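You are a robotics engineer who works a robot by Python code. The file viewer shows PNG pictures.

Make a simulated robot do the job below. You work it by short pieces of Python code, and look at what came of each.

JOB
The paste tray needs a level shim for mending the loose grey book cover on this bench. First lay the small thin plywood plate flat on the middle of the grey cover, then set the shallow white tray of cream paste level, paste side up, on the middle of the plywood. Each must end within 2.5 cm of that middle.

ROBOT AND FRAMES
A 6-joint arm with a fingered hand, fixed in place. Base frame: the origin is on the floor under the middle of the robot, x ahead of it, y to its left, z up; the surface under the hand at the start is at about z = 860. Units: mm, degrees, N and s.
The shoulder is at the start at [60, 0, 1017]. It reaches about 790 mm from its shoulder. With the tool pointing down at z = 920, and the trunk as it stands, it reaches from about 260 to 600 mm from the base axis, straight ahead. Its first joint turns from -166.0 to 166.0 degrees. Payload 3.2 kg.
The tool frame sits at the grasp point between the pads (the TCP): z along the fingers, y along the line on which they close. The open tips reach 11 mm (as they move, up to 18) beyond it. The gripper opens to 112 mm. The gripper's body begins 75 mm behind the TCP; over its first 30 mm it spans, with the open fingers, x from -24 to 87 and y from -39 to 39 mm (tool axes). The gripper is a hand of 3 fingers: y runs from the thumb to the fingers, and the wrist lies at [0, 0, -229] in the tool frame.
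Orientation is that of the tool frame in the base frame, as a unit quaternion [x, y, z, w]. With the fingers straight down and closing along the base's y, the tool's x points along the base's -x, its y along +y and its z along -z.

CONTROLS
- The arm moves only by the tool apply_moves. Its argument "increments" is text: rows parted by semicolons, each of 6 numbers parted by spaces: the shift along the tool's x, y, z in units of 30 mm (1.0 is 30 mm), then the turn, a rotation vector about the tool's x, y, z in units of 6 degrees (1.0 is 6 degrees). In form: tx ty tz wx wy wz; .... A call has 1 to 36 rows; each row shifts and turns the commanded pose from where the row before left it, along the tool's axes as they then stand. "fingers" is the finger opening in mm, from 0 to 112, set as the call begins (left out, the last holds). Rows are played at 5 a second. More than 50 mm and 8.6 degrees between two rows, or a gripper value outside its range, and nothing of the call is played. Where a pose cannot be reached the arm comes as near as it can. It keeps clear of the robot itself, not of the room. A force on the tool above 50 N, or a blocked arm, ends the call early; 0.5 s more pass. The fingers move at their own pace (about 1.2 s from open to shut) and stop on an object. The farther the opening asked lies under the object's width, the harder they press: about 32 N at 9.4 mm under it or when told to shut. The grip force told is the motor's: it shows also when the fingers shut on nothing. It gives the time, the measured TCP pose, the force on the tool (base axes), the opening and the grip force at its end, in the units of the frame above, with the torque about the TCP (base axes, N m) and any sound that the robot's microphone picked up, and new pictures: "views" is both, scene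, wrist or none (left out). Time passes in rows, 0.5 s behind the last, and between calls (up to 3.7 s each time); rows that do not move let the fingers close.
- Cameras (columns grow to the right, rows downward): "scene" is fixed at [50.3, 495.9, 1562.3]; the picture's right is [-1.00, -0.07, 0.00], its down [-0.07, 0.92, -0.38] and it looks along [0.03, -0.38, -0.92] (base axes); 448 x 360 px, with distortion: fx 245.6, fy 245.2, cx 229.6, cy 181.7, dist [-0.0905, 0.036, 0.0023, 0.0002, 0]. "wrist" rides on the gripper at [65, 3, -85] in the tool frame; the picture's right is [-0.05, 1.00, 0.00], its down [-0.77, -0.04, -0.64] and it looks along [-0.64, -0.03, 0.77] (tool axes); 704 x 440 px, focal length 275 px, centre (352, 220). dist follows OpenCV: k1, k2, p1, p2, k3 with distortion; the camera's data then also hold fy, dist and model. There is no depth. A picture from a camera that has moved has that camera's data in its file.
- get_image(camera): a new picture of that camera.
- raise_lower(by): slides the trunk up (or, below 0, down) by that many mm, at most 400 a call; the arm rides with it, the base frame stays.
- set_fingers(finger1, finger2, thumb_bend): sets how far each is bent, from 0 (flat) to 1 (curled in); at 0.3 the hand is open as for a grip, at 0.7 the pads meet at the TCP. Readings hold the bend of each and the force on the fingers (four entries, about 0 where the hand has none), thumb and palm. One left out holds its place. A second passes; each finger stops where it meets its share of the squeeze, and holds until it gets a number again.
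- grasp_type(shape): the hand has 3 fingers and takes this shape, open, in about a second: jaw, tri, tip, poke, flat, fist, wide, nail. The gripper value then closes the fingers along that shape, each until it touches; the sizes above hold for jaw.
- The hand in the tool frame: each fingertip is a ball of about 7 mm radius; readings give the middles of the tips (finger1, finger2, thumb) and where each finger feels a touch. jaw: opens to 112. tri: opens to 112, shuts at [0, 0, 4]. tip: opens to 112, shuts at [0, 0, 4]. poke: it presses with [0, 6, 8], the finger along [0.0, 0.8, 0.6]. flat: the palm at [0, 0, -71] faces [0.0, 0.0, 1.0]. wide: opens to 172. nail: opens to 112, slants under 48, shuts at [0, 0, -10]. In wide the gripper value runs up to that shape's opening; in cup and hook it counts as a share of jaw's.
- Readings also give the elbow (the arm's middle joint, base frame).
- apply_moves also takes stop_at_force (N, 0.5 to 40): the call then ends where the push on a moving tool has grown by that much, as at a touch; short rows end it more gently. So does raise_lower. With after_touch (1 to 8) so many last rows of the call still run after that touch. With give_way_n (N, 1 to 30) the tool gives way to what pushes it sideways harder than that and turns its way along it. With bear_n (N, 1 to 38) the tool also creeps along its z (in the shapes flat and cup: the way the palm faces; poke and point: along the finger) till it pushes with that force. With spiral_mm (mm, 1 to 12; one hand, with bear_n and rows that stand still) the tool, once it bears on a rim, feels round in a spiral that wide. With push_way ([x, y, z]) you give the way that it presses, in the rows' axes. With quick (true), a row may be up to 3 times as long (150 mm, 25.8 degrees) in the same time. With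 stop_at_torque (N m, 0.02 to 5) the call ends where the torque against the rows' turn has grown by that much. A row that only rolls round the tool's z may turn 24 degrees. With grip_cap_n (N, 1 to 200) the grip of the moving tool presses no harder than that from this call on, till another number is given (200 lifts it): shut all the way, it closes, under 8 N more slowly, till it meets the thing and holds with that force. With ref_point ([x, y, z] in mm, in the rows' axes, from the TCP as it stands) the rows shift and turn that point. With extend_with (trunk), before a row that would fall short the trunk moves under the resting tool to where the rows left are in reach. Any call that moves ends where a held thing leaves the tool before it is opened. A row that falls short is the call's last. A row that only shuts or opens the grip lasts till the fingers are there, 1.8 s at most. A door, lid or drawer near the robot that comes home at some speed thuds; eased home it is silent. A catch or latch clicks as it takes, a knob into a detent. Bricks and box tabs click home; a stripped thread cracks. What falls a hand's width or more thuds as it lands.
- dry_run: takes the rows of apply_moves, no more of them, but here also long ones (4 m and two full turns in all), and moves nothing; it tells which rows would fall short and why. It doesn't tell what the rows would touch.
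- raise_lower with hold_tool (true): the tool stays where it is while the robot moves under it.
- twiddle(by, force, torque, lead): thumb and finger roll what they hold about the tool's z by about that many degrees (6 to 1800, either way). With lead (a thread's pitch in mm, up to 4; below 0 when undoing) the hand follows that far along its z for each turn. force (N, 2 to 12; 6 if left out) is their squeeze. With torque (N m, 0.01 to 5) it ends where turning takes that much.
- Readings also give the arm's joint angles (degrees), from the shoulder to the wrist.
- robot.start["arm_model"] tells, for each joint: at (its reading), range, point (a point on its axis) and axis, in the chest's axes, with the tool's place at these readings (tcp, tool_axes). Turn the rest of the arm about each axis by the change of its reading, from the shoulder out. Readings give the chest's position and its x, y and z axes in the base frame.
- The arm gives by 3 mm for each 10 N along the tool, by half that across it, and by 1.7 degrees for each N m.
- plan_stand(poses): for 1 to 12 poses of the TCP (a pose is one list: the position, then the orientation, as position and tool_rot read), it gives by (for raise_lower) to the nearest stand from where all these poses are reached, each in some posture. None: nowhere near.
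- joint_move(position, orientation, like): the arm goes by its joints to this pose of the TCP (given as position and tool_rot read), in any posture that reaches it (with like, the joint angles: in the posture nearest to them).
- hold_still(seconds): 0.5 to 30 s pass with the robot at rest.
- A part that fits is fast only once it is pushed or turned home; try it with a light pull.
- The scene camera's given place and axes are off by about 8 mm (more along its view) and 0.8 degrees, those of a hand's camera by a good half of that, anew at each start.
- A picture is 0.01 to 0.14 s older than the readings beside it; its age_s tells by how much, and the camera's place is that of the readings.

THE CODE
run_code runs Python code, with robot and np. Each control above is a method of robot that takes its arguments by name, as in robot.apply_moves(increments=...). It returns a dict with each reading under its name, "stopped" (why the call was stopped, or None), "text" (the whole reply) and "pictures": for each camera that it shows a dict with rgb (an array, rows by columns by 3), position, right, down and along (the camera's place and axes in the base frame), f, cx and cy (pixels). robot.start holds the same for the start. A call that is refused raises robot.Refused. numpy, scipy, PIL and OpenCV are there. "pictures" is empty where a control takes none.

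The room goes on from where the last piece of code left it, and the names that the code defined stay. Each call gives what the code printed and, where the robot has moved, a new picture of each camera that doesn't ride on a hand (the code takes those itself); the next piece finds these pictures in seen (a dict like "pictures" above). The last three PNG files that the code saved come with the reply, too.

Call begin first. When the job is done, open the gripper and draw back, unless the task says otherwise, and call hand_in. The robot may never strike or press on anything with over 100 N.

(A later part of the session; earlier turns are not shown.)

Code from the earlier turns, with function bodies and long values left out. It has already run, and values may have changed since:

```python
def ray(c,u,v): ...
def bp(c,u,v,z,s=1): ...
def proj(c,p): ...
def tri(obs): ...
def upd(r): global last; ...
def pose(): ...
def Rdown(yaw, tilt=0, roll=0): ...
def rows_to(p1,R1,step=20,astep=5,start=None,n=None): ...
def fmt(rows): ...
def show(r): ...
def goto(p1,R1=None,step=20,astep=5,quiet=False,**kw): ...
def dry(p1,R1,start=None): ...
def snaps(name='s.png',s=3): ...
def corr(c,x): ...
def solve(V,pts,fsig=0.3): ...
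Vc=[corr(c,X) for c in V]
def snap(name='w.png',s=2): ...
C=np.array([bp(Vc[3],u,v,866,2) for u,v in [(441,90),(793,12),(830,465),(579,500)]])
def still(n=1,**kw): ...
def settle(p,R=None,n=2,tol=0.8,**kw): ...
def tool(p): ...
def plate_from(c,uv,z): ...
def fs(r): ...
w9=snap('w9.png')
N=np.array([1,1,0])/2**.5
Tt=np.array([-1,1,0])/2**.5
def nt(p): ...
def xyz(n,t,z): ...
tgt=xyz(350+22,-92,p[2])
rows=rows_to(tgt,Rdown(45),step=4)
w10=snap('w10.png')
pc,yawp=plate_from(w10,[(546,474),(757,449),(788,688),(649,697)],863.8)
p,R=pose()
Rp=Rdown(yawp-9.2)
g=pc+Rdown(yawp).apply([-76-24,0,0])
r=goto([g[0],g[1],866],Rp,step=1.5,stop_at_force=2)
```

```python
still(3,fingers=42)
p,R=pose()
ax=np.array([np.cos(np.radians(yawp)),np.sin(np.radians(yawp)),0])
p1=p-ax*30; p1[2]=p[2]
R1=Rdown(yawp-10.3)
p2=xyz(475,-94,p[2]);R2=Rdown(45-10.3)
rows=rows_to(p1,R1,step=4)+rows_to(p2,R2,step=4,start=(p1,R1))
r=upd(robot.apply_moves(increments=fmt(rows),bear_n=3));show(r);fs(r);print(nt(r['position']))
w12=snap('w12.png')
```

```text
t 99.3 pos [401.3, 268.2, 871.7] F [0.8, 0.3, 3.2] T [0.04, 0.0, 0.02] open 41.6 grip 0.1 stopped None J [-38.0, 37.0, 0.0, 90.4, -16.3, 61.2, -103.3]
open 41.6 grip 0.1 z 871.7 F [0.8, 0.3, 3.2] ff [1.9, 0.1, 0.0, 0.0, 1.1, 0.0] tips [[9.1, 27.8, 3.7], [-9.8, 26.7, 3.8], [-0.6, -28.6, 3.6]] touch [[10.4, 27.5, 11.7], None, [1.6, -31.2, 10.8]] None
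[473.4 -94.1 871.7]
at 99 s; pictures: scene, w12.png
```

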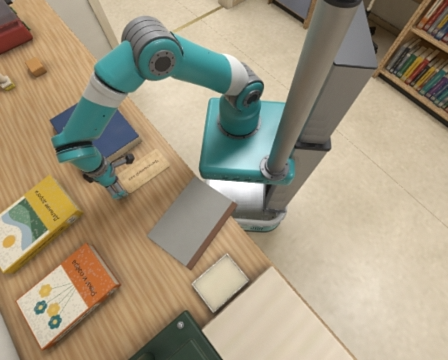

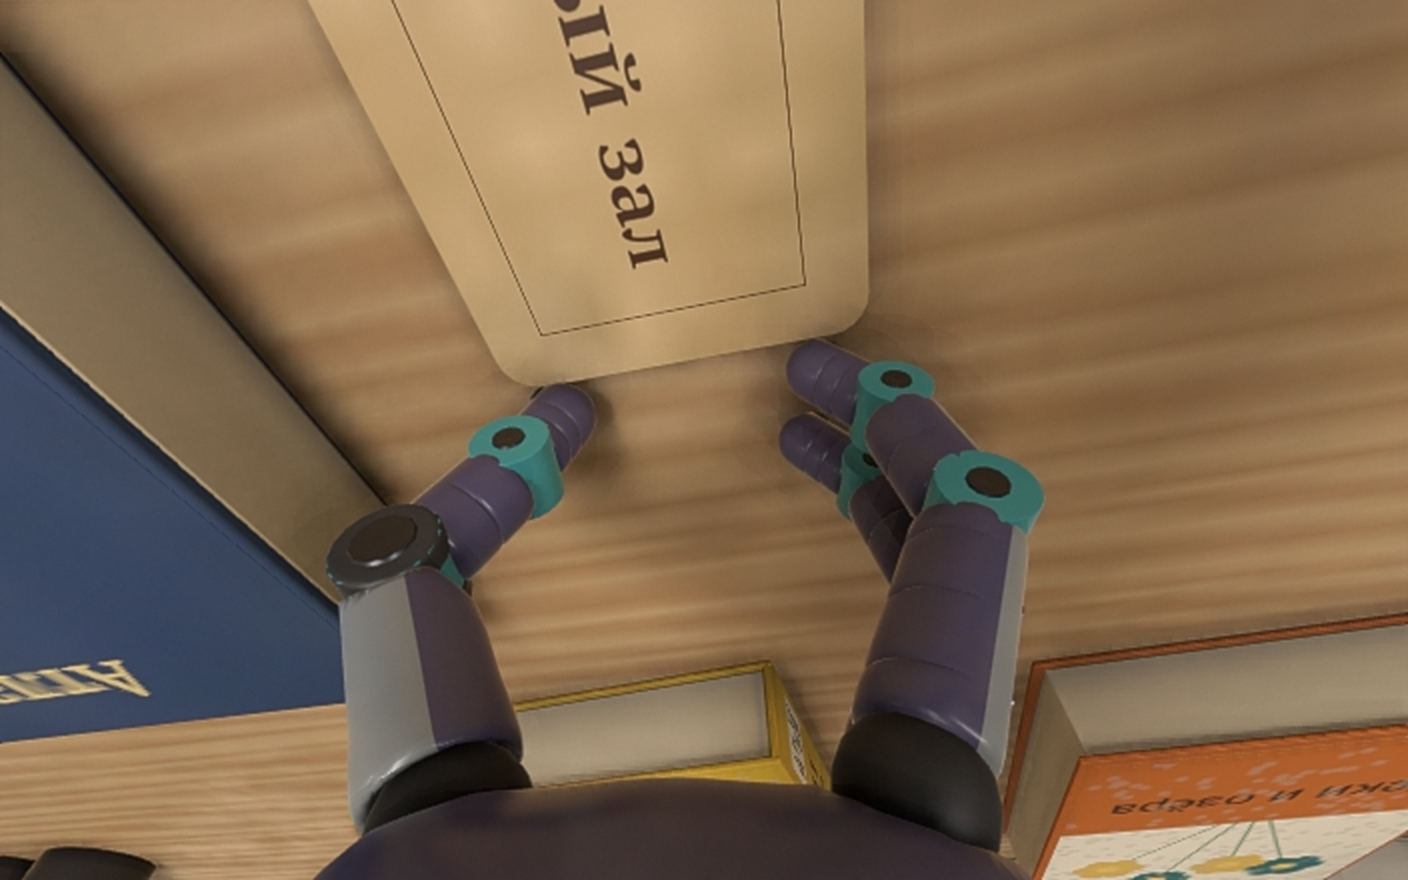

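```python
e=nt([bp(w12,u,v,863.8,2) for u,v in [(541,335),(805,285),(393,0),(777,0),(560,383),(800,341)]]);print(e)
off=nt(pose()[0])[0]-e[4:,0].mean();print('off',off)
p,R=pose()
p2=xyz(272.5+152-42+off,-94,p[2])
rows=rows_to(p2,R2,step=3.5)
r=upd(robot.apply_moves(increments=fmt(rows),bear_n=3));show(r);fs(r);print(nt(r['position']))
w13=snap('w13.png');s=snaps()
```

```text
[[ 447.3 -122.6  863.8]
 [ 448.3  -66.6  863.8]
 [ 390.5 -121.4  863.8]
 [ 402.9  -66.   863.8]
 [ 459.7 -123.3  863.8]
 [ 460.8  -69.   863.8]]
off 13.159954012312653
t 104.4 pos [346.8, 213.4, 871.6] F [-0.3, 0.6, 0.8] T [0.02, 0.0, -0.01] open 42.6 grip 0.0 stopped None J [-36.7, 25.1, 0.0, 112.4, -13.2, 49.6, -100.8]
open 42.6 grip 0.0 z 871.6 F [-0.3, 0.6, 0.8] ff [0.0, 0.4, 0.1, 0.0, 0.7, 0.0] tips [[10.2, 27.2, 4.8], [-9.5, 27.9, 4.4], [-0.6, -28.6, 3.6]] touch [None, [-10.5, 28.0, 11.7], [2.6, -29.3, 10.1]] None
[396.1 -94.3 871.6]
at 104 s; pictures: scene, w13.png, s.png
```

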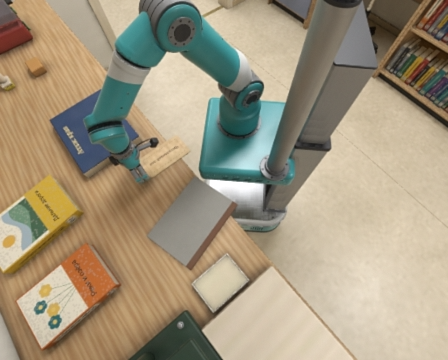

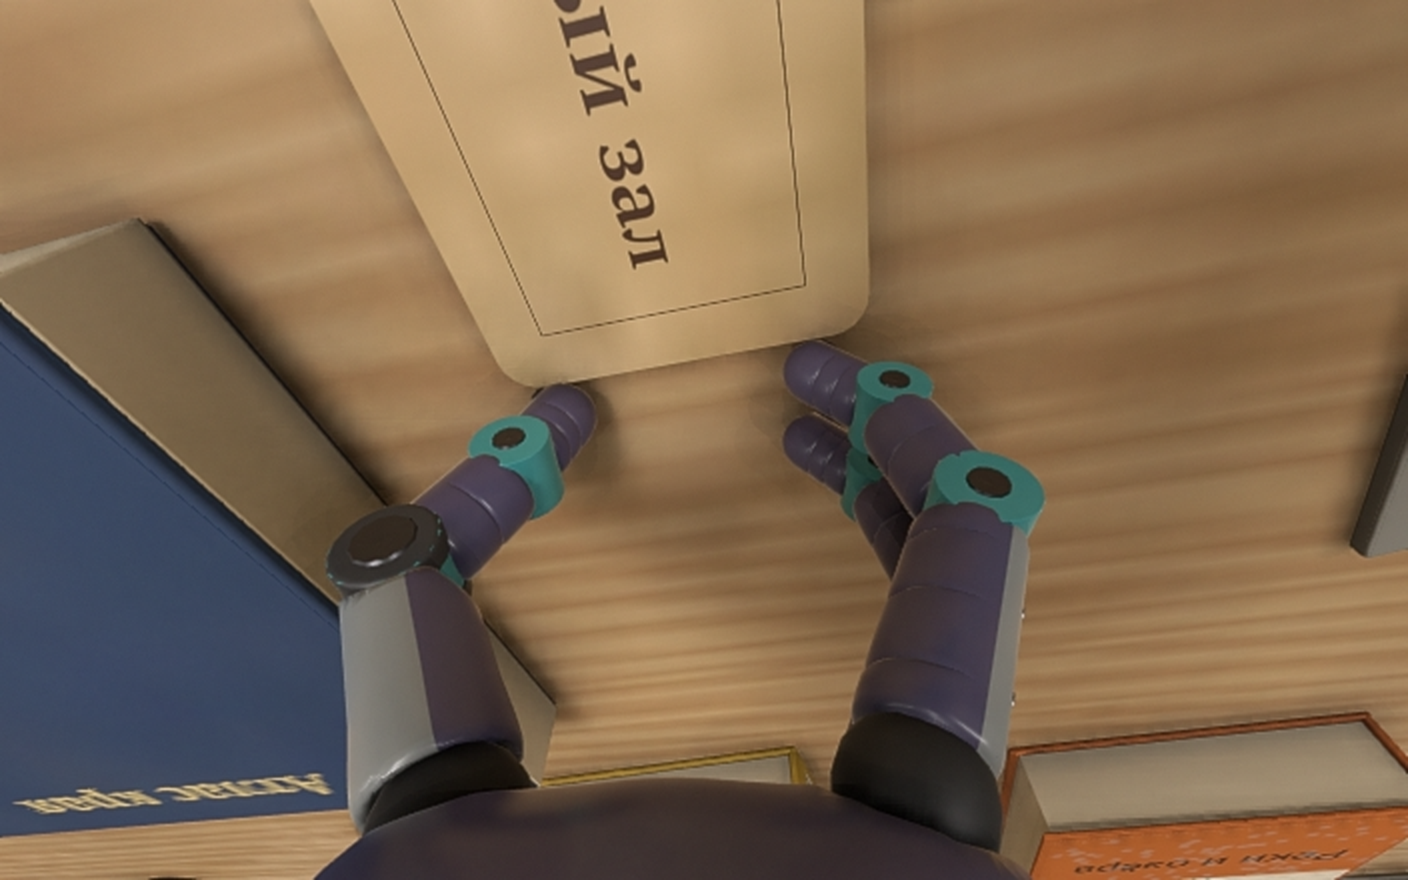

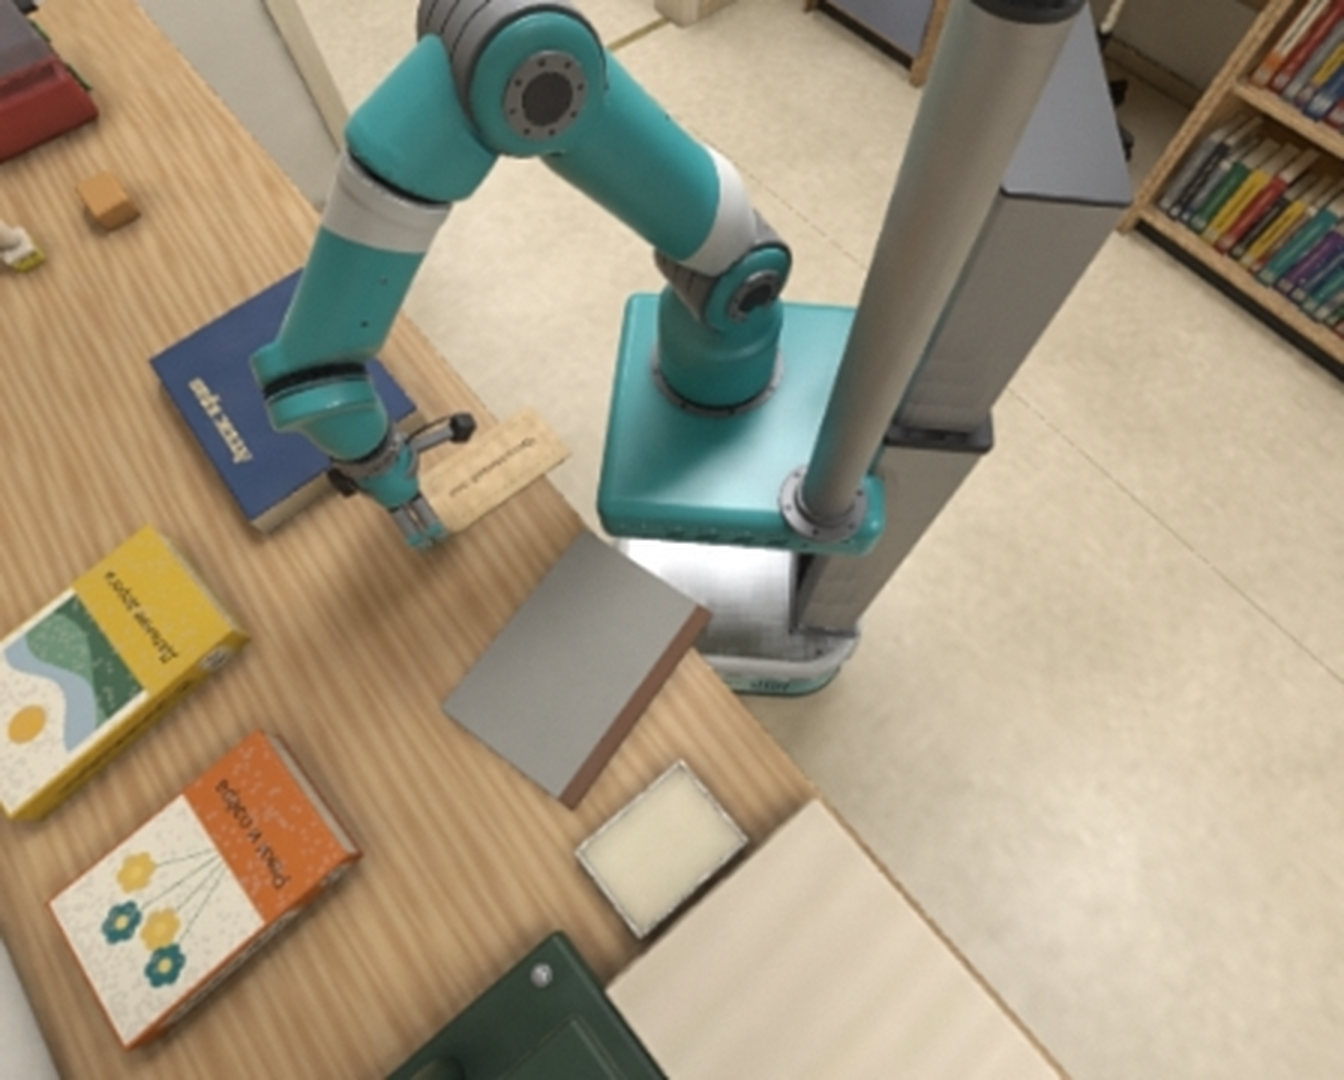

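```python
p,R=pose()
rows=rows_to(p-N*13,R2,step=2)
r=upd(robot.apply_moves(increments=fmt(rows),bear_n=2));print(nt(r['position']))
p,R=pose()
goto(p+N*6+[0,0,5],R2,step=3)
goto(p+N*6+[0,0,45],R2,step=10)
goto(xyz(270,-95,925),Rdown(45),step=12,fingers=100)
w14=snap('w14.png')
```

```text
[383.7 -94.3 872.6]
t 107.0 pos [342.0, 208.8, 876.0] F [0.4, 0.5, 0.3] T [0.0, -0.04, -0.02] open 42.1 grip 0.0 stopped None J [-36.5, 23.4, 0.0, 113.9, -13.3, 49.7, -101.0]
   err [-0.2 -0.  -1.6] ang 0.2
t 108.5 pos [342.0, 207.4, 919.0] F [0.3, -0.2, 0.4] T [0.0, 0.0, 0.0] open 42.1 grip 0.0 stopped None J [-36.2, 18.4, 0.0, 110.9, -15.5, 59.0, -104.4]
   err [-0.2 -1.4  1.4] ang 0.5
t 110.9 pos [258.6, 125.3, 924.8] F [0.1, -0.4, 0.1] T [0.0, 0.0, 0.01] open 100.0 grip 0.1 stopped None J [-32.3, -1.7, 0.0, 136.6, -14.3, 52.7, -116.0]
   err [ 0.5  1.6 -0.2] ang 0.4
at 111 s; pictures: scene, w14.png
```

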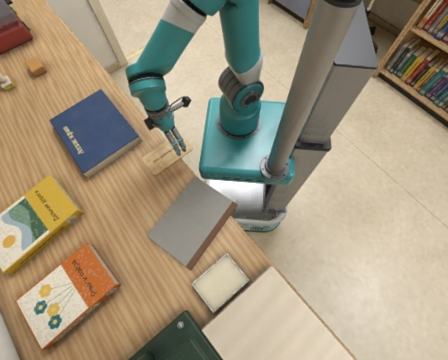

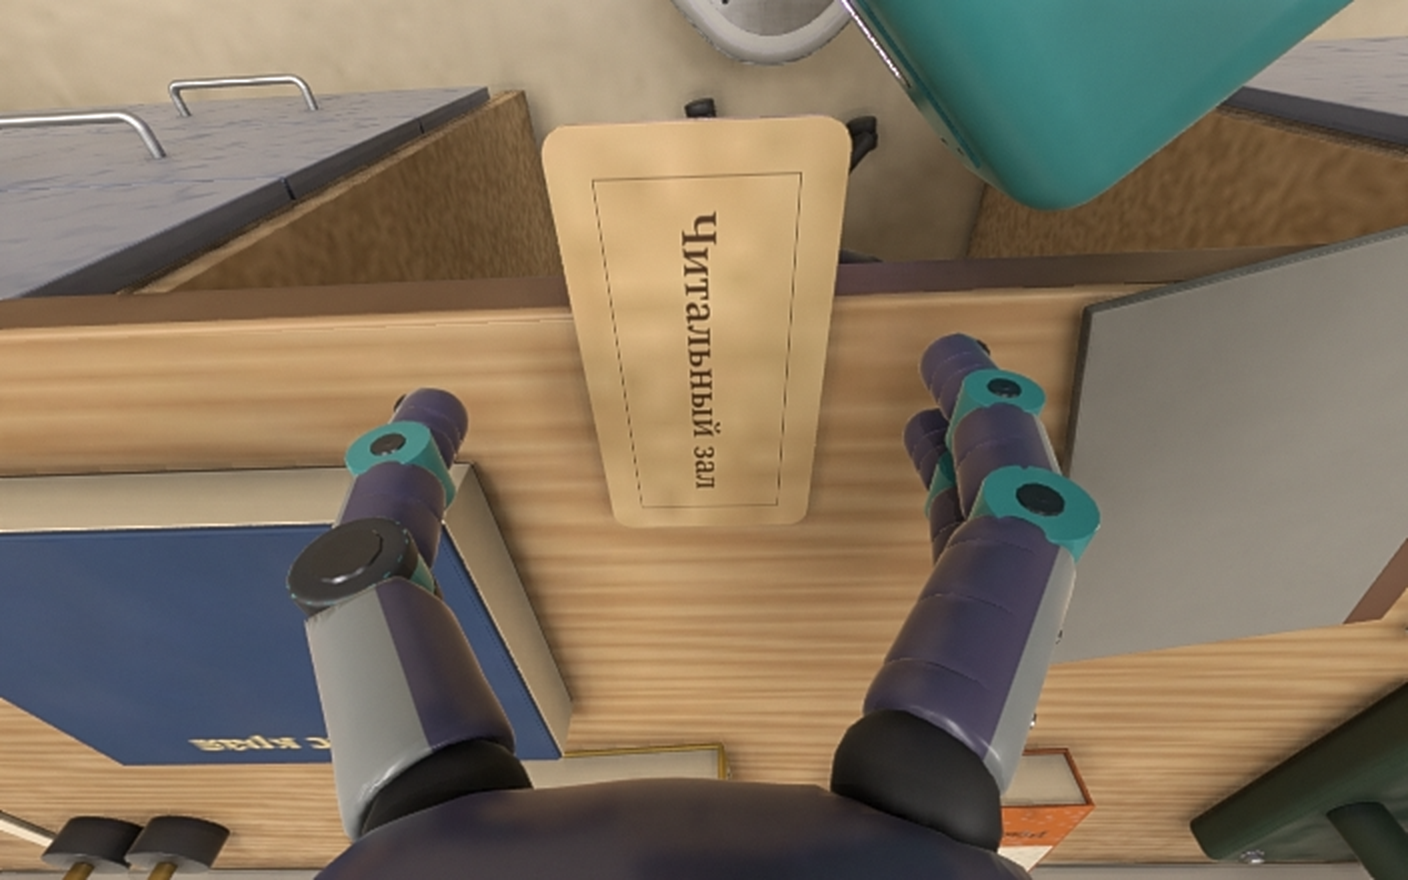

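```python
pc,yawp=plate_from(w14,[(593,181),(801,172),(777,504),(642,507)],863.8);print(pc,nt(pc),yawp)
print('ends',nt([bp(w14,u,v,863.8,2) for u,v in [(700,120),(710,525)]]))
print('edge',nt([bp(w14,u,v,860,2) for u,v in [(100,326),(560,307),(850,296),(1070,287)]]))
for z in (830,865): print('platform',nt([bp(w14,u,v,z,2) for u,v in [(1045,208),(960,120),(1340,10)]]))
print('cover corner',nt(bp(w14,1088,313,866,2)))
```

```text
[276.3 143.3 863.8] [296.7 -94.  863.8] 44.178440754154344
ends [[221.  -91.5 863.8]
 [371.2 -95.1 863.8]]
edge [[ 271.1 -289.1  860. ]
 [ 271.2 -138.4  860. ]
 [ 271.5  -47.6  860. ]
 [ 271.6   19.2  860. ]]
platform [[257.4  20.7 830. ]
 [230.3 -13.7 830. ]
 [208.5  82.4 830. ]]
platform [[245.9   0.6 865. ]
 [223.7 -27.5 865. ]
 [206.   51.  865. ]]
cover corner [277.4  23.8 866. ]
at 111 s; pictures: none, as the robot has not moved
```

```python
r=upd(robot.raise_lower(by=-50,hold_tool=True));show(r);print(r['chest position'])
Rp=Rdown(yawp)
g=pc+Rp.apply([45.5,0,0]);print(nt(g))
still(4,fingers=96)
goto([g[0],g[1],885],Rp,step=6);settle([g[0],g[1],885],Rp)
r=goto([g[0],g[1],866.3],Rp,step=1.5,stop_at_force=2);fs(r);print(nt(r['position']))
w15=snap('w15.png')
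```

```text
t 112.3 pos [258.0, 124.6, 926.2] F [0.0, -0.6, 1.3] T [0.01, -0.02, -0.02] open 100.0 grip 0.0 stopped None J [-32.4, -7.5, 0.0, 129.7, -18.9, 68.0, -120.8]
[-0.9, -0.1, 967.4]
[251.2 -93.4 863.8]
t 115.2 pos [244.0, 112.5, 883.6] F [0.2, 0.3, -0.6] T [-0.01, 0.02, -0.03] open 93.7 grip 0.0 stopped None J [-31.6, -6.5, 0.0, 139.0, -15.1, 55.5, -117.6]
   err [ 0.4  0.9 -1.4] ang 0.5
t 116.2 pos [242.8, 111.5, 885.4] F [-0.1, 0.3, 0.0] T [0.0, 0.04, 0.01] open 93.7 grip 0.0 stopped None J [-31.2, -6.9, 0.0, 138.9, -14.6, 55.9, -118.0]
t 119.3 pos [244.0, 112.3, 866.6] F [-0.3, -0.4, -0.1] T [-0.02, -0.02, -0.03] open 93.7 grip 0.0 stopped None J [-31.3, -3.5, 0.0, 140.9, -13.1, 50.0, -116.1]
   err [0.4 0.7 0.3] ang 0.3
open 93.7 grip 0.0 z 866.6 F [-0.3, -0.4, -0.1] ff [0.0, 0.1, 0.0, 0.0, 0.0, 0.1] tips [[9.5, 54.5, 3.1], [-10.3, 55.6, 4.0], [0.1, -56.4, 2.8]] touch None None
[251.9 -93.1 866.6]
at 119 s; pictures: scene, w15.png
```

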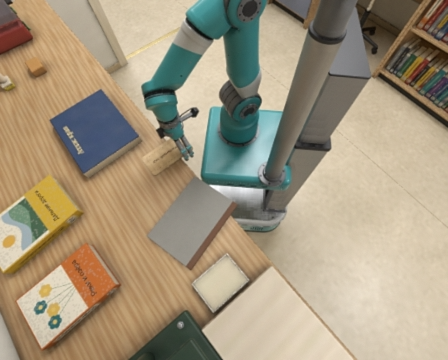

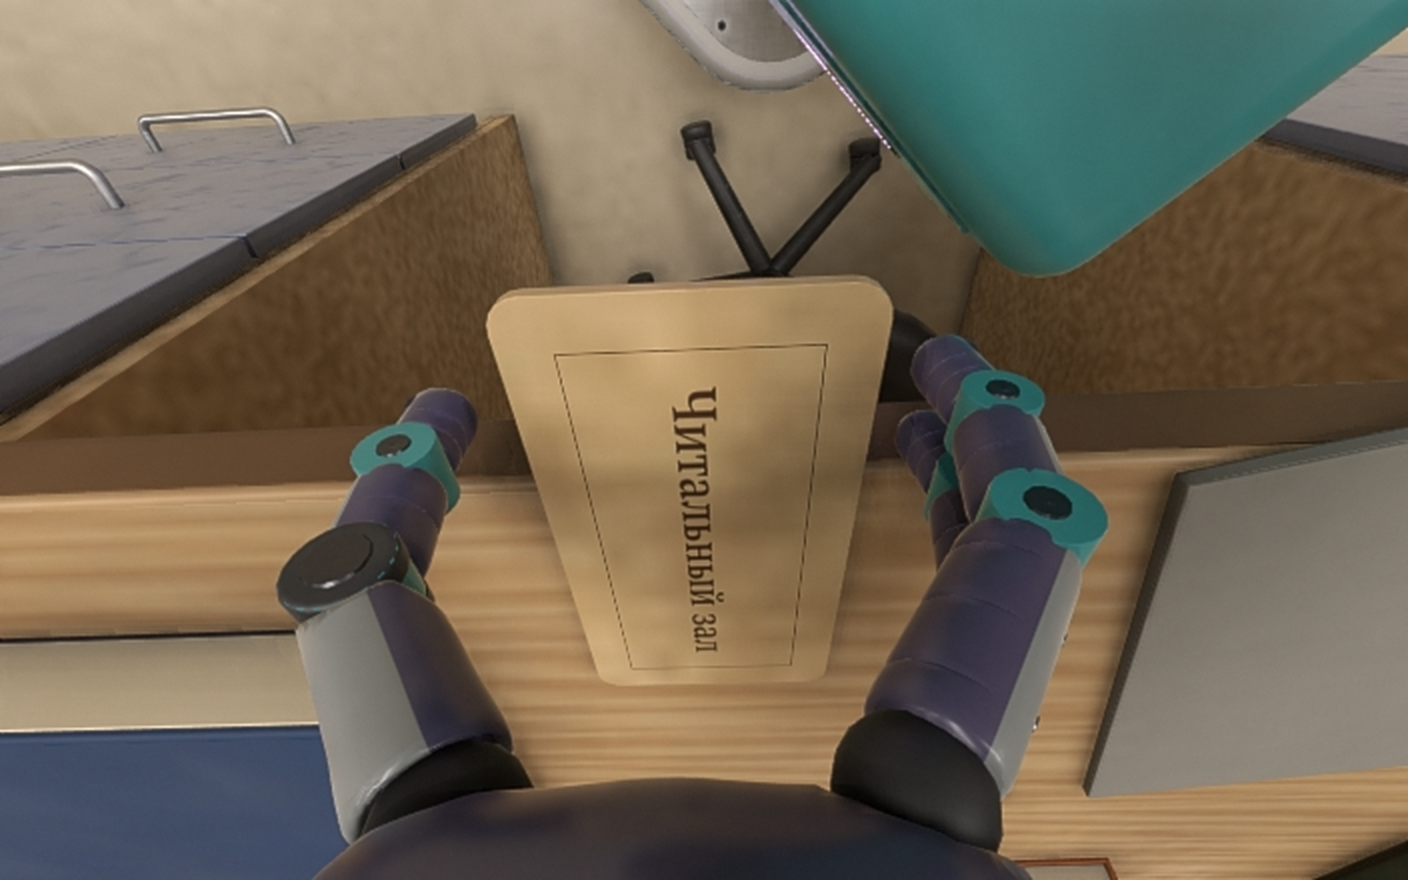

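```python
fs(still(6,fingers=86,grip_cap_n=7))
fs(still(8,fingers=72,grip_cap_n=7))
fs(upd(robot.hold_still(seconds=1)))
w16=snap('w16.png')
```

```text
open 84.2 grip 0.0 z 866.6 F [-0.09, -0.09, 0.17] ff [0.0, 0.0, 0.0, 0.1, 0.0, 0.0] tips [[10.4, 50.0, 4.5], [-10.2, 49.8, 3.7], [-0.1, -50.9, 3.3]] touch None stopped in row 4: the held thing left the tool; the commanded pose is now the measured one
open 75.0 grip 7.3 z 866.7 F [-0.07, 0.06, 0.3] ff [3.2, 3.2, 0.1, 0.0, 6.5, 0.1] tips [[9.5, 43.0, 5.3], [-9.5, 43.2, 5.4], [0.3, -45.9, 3.6]] touch [[9.8, 39.7, 4.8], [-10.0, 38.8, 5.9], [0.8, -39.8, 4.1]] None
open 75.0 grip 6.9 z 866.7 F [-0.01, -0.42, 0.42] ff [3.4, 3.4, 0.0, 0.0, 6.5, 0.0] tips [[9.5, 43.0, 5.3], [-9.5, 43.2, 5.4], [0.3, -45.9, 3.6]] touch [[10.1, 38.5, 4.8], [-10.0, 39.3, 4.6], [0.3, -40.6, 3.0]] None
at 124 s; pictures: scene, w16.png
```

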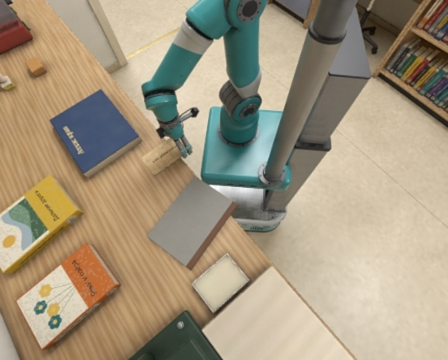

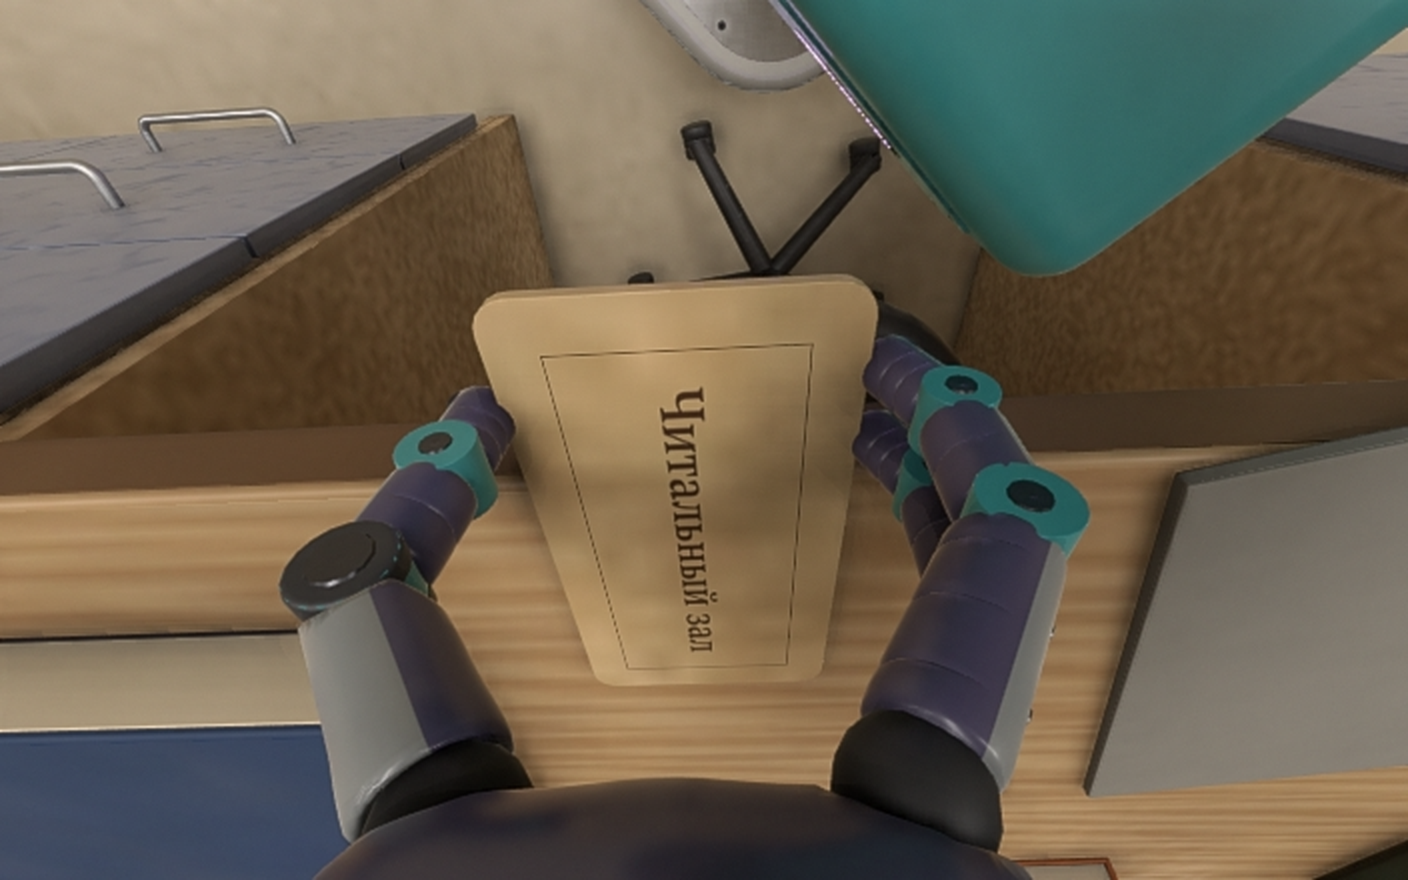

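```python
fs(still(3,grip_cap_n=10))
p,R=pose()
r=goto(p+[0,0,14],Rp,step=2.5);fs(r)
wa=snap('wa.png')
if not r['stopped'] and r['grasp_force']>4:
    r=goto(p+[0,0,22]+N*70,Rp,step=7);fs(r)
    wb=snap('wb.png')
```

```text
open 74.2 grip 8.2 z 866.7 F [0.11, -0.14, 0.27] ff [4.2, 4.4, 0.1, 0.0, 8.4, 0.0] tips [[9.9, 43.1, 4.0], [-10.3, 44.6, 4.0], [0.1, -45.8, 3.3]] touch [[9.2, 38.7, 3.9], [-9.7, 38.8, 3.7], [-0.2, -40.7, 3.3]] None
t 126.6 pos [243.8, 112.5, 880.7] F [-0.8, -0.8, 0.0] T [-0.02, -0.01, 0.0] open 74.3 grip 6.9 stopped None J [-31.4, -5.6, 0.0, 139.3, -14.4, 54.5, -117.2]
   err [-0.3  0.2  0. ] ang 0.3
open 74.3 grip 6.9 z 880.7 F [-0.8, -0.8, 0.0] ff [3.2, 3.3, 0.0, 0.0, 6.4, 0.0] tips [[9.3, 44.8, 3.2], [-10.3, 44.6, 4.0], [0.9, -46.7, 3.8]] touch [[9.9, 39.2, 3.7], [-10.3, 39.3, 3.5], [0.4, -41.4, 3.5]] None
t 129.2 pos [294.7, 160.2, 889.3] F [0.4, -1.5, 0.9] T [-0.02, -0.04, 0.02] open 74.3 grip 7.4 stopped None J [-34.7, 5.1, 0.0, 124.6, -15.6, 58.1, -115.0]
   err [ 1.1 -1.6  0.6] ang 0.5
open 74.3 grip 7.4 z 889.3 F [0.4, -1.5, 0.9] ff [3.2, 3.1, 0.0, 0.0, 6.4, 0.0] tips [[9.3, 44.8, 3.2], [-10.3, 44.6, 4.0], [0.9, -46.7, 3.8]] touch [[10.7, 39.6, 4.0], [-10.4, 39.2, 4.7], [-0.7, -40.2, 3.1]] None
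at 129 s; pictures: scene, wa.png, wb.png
```

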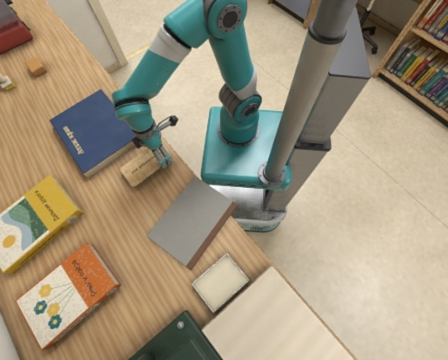

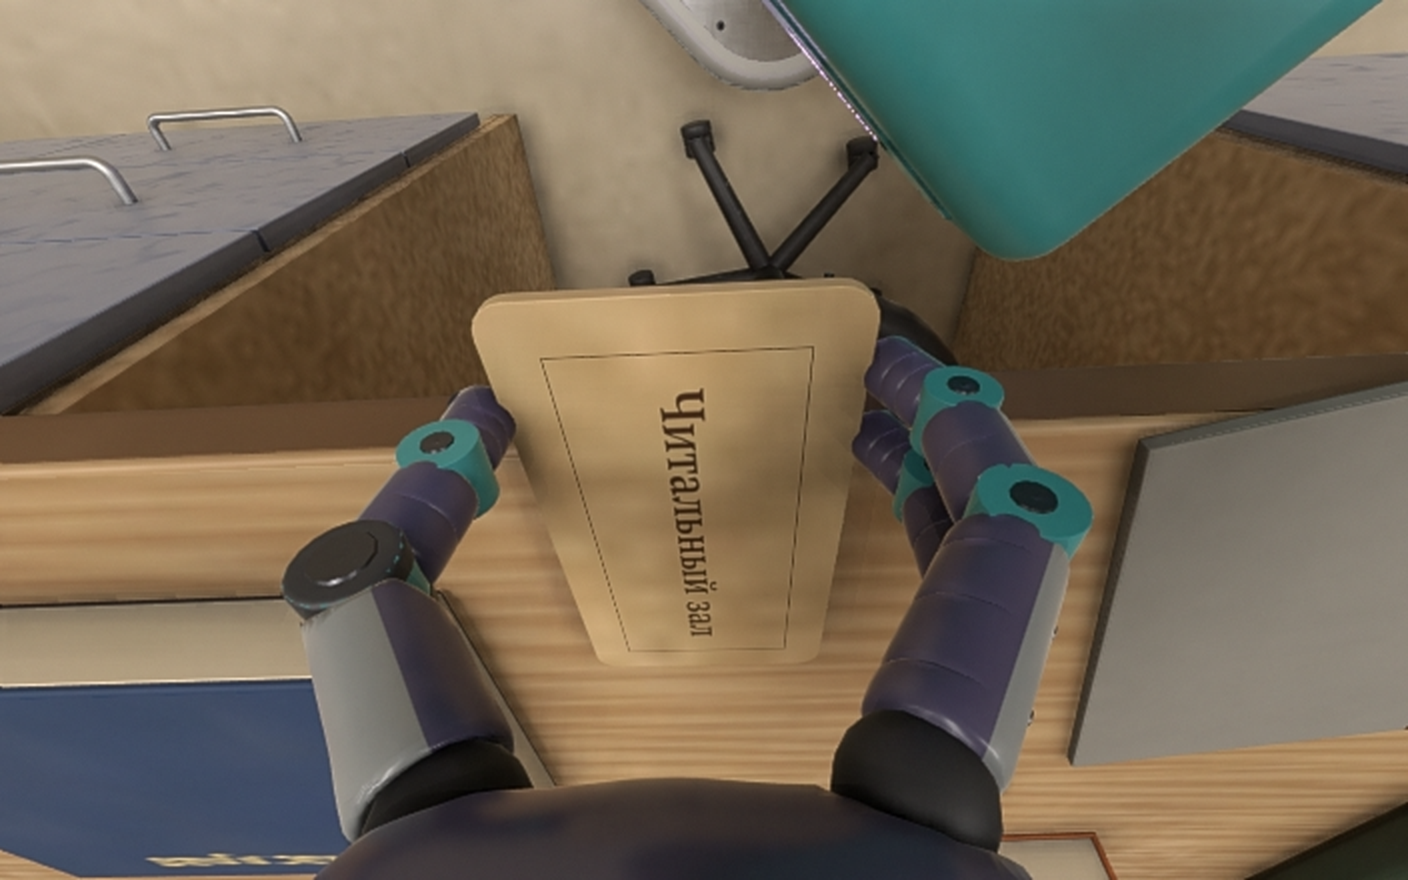

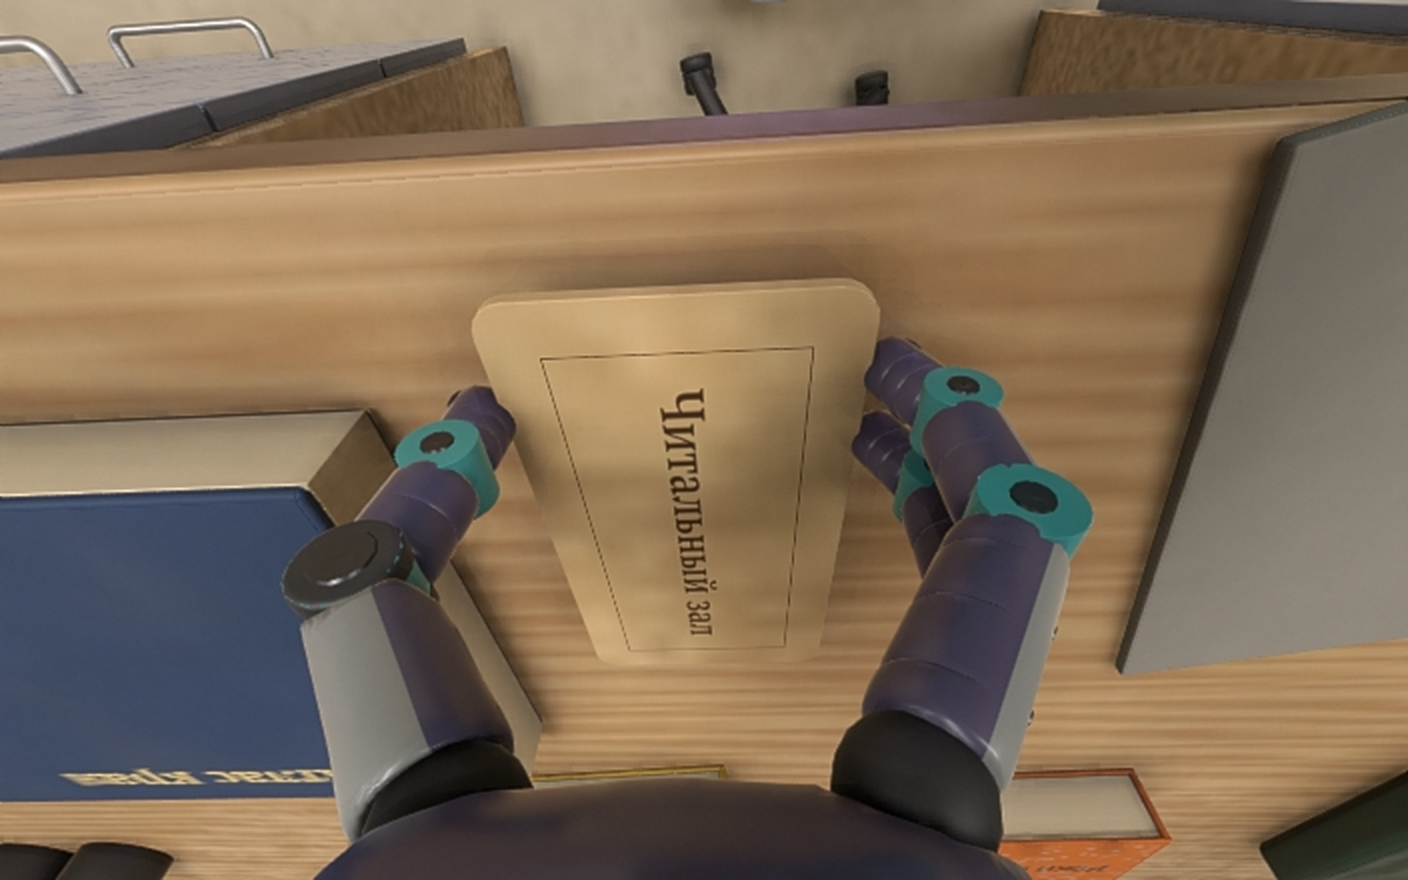

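```python
cc=C.mean(0); d=C[2]+C[3]-C[0]-C[1]; yawc=np.degrees(np.arctan2(d[1],d[0]));print(cc,yawc)
Rc=Rdown(yawc)
g=cc+Rc.apply([45.5,0.7,0])
p,R=pose()
goto([p[0],p[1],908],Rp,step=6,quiet=True)
r=goto([g[0],g[1],908],Rc,step=9);fs(r)
wc=snap('wc.png');s=snaps()
```

```text
[165.7 348.3 866. ] 59.719221552014616
t 135.5 pos [141.4, 310.3, 906.3] F [-0.7, -1.0, 0.7] T [-0.02, 0.0, -0.02] open 74.3 grip 7.3 stopped None J [-75.2, 9.8, 0.0, 114.0, -18.1, 65.7, -92.3]
   err [-0.7  0.9 -1.7] ang 0.1
open 74.3 grip 7.3 z 906.3 F [-0.7, -1.0, 0.7] ff [3.1, 3.2, 0.1, 0.1, 6.4, 0.0] tips [[9.3, 44.8, 3.2], [-10.3, 44.6, 4.0], [0.9, -46.7, 3.8]] touch [[10.1, 39.1, 4.4], [-10.0, 38.3, 3.8], [-0.4, -40.8, 2.0]] None
at 136 s; pictures: scene, wc.png, s.png
```

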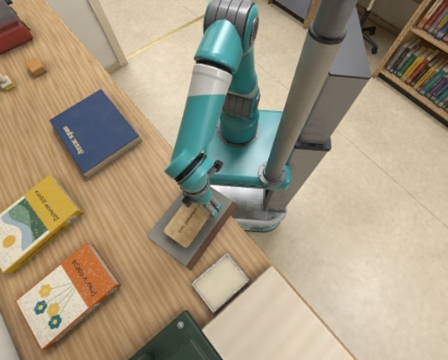

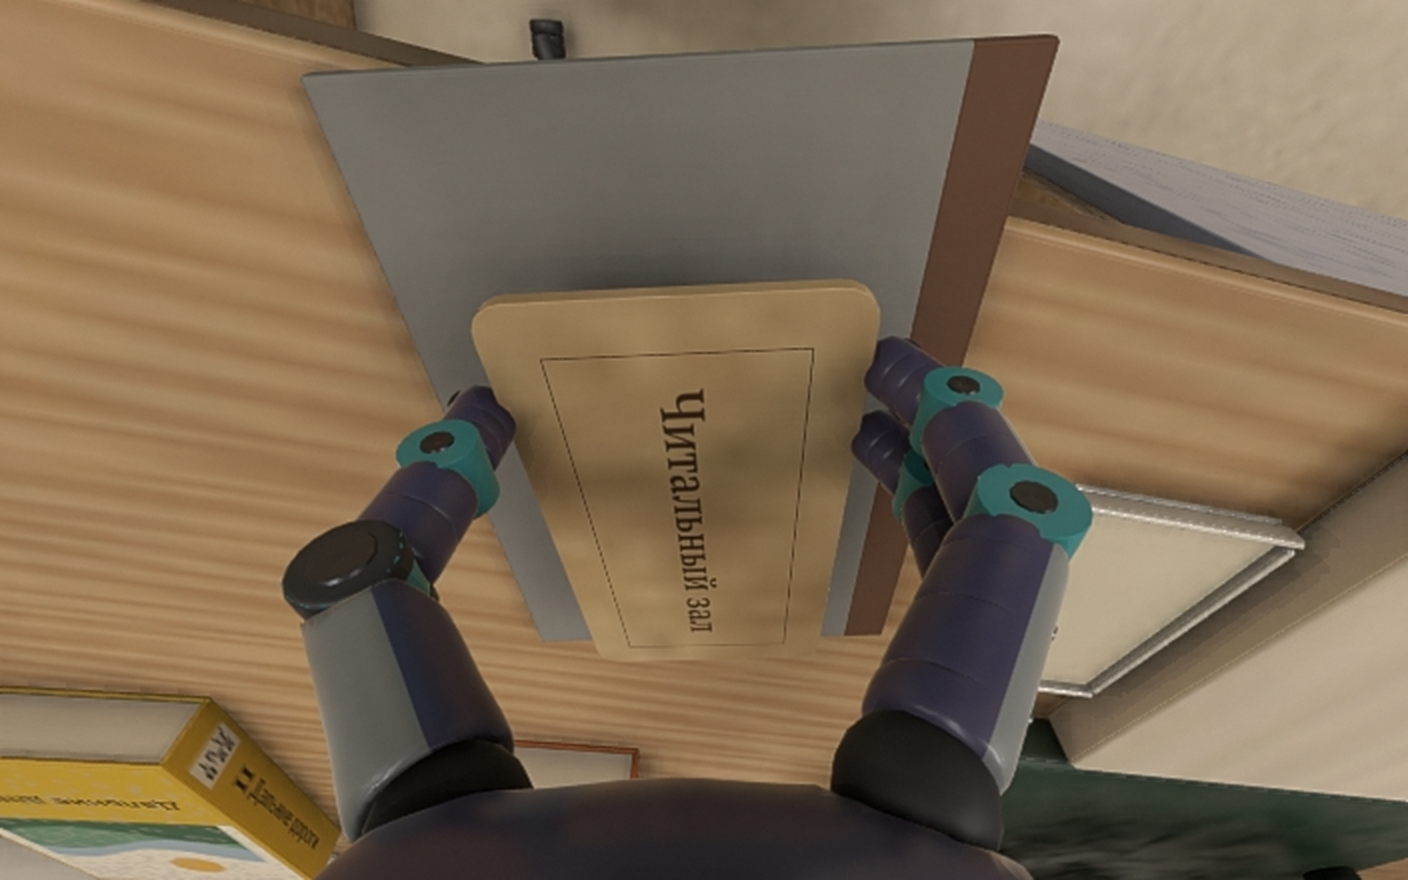

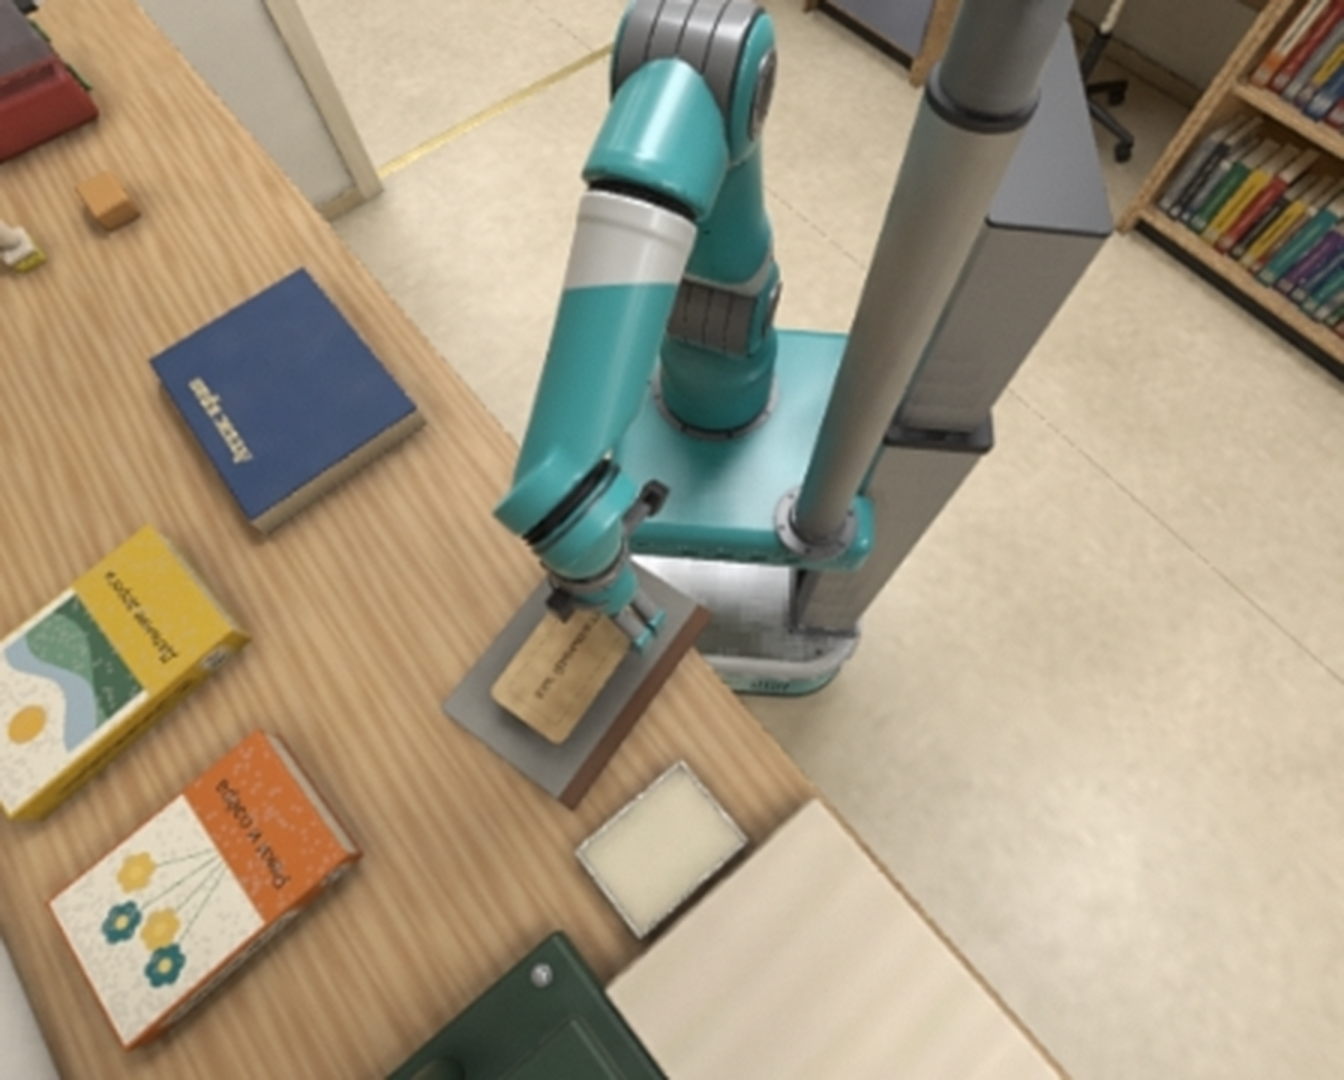

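```python
C2=np.array([bp(wc,u,v,866,2) for u,v in [(303,79),(1058,39),(881,634),(541,641)]]);print(C2,C2.mean(0))
goto([g[0],g[1],888],Rc,step=4,quiet=True)
r=goto([g[0],g[1],873],Rc,step=1,stop_at_force=1.5);fs(r)
wd=snap('wd.png')
```

```text
[[178.1 214.3 866. ]
 [ 43.7 291.9 866. ]
 [154.1 483.9 866. ]
 [290.9 405.2 866. ]] [166.7 348.8 866. ]
t 140.2 pos [141.4, 309.0, 878.5] F [0.3, -0.5, 0.1] T [0.03, 0.02, 0.0] open 74.0 grip 6.7 stopped stopped in row 14: the force on the tool changed by as much as was asked; the commanded pose now lies on the row's line, as far along as the tool got J [-75.4, 12.8, 0.0, 117.0, -16.0, 59.0, -90.0]
   err [-0.7 -0.4  5.5] ang 0.5
open 74.0 grip 6.7 z 878.5 F [0.3, -0.5, 0.1] ff [3.2, 4.2, 0.0, 0.1, 6.4, 0.0] tips [[9.3, 44.8, 3.2], [-10.3, 44.6, 4.0], [0.9, -46.7, 3.8]] touch [[8.6, 39.1, 5.0], [-10.3, 40.9, 6.1], [1.0, -41.6, 2.5]] stopped in row 14: the force on the tool changed by as much as was asked; the commanded pose now lies on the row's line, as far along as the tool got
at 140 s; pictures: scene, wd.png
```

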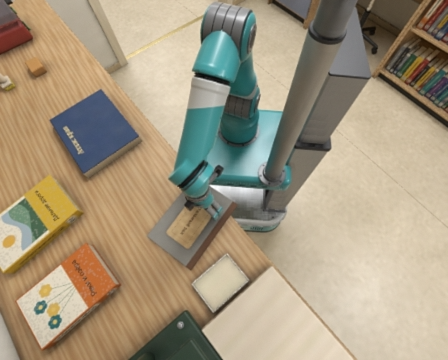

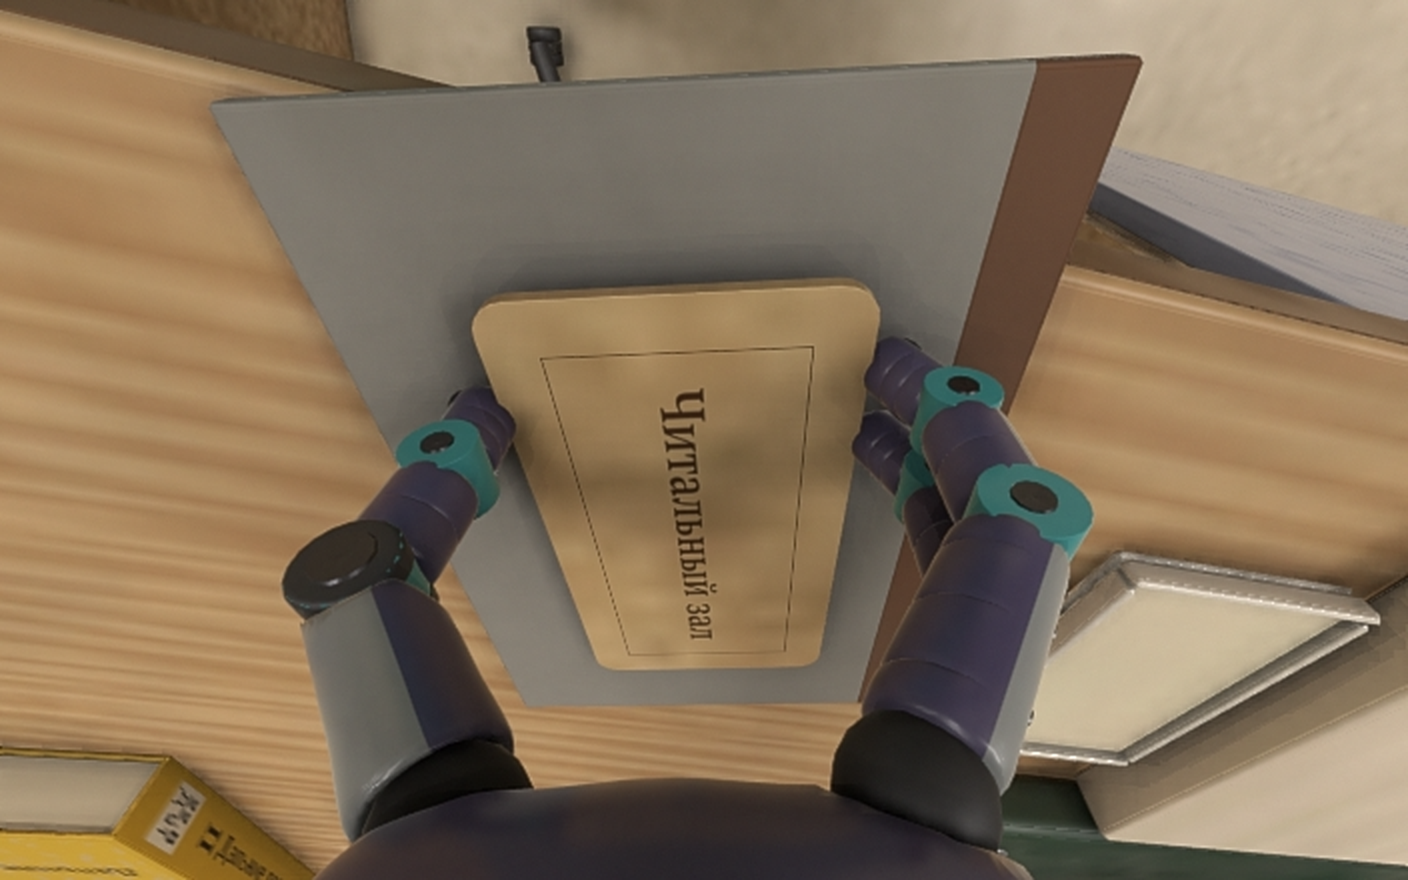

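```python
r=upd(robot.apply_moves(increments=fmt([np.r_[0,0,-0.7/30,0,0,0]])))
r=still(5,fingers=90);fs(r);print(r['text'][-300:])
p,R=pose()
goto(p+[0,0,30],Rc,step=5,quiet=True)
goto([cc[0]-5,cc[1]-8,965],Rc,step=12,fingers=112,grip_cap_n=200)
we=snap('we.png')
```

```text
open 89.9 grip 0.0 z 879.2 F [0.1, -0.13, 0.09] ff [0.0, 0.1, 0.1, 0.0, 0.0, 0.1] tips [[9.9, 52.3, 4.8], [-10.0, 51.3, 4.8], [-0.3, -53.4, 4.0]] touch None None
 angles: [-75.4, 12.6, 0.0, 117.1, -16.2, 59.2, -90.0]
elbow: [85.2, 92.6, 1250.6]
joints allow a turn about the tool's z of: [260.0, -80.0]
trunk travel left (down, up): [-450.0, 140.0]
chest position: [-0.9, -0.1, 967.5]
chest axes: [[1.0, 0.0, 0.0001], [0.0, 1.0, -0.0001], [-0.0001, 0.0001, 1.0]]
t 145.7 pos [161.2, 339.4, 964.1] F [0.2, 0.2, -0.3] T [0.01, 0.03, -0.03] open 112.1 grip 0.0 stopped None J [-73.3, 12.3, 0.0, 97.2, -24.0, 83.5, -100.5]
   err [ 0.5 -0.9 -0.9] ang 0.0
at 146 s; pictures: scene, we.png
```

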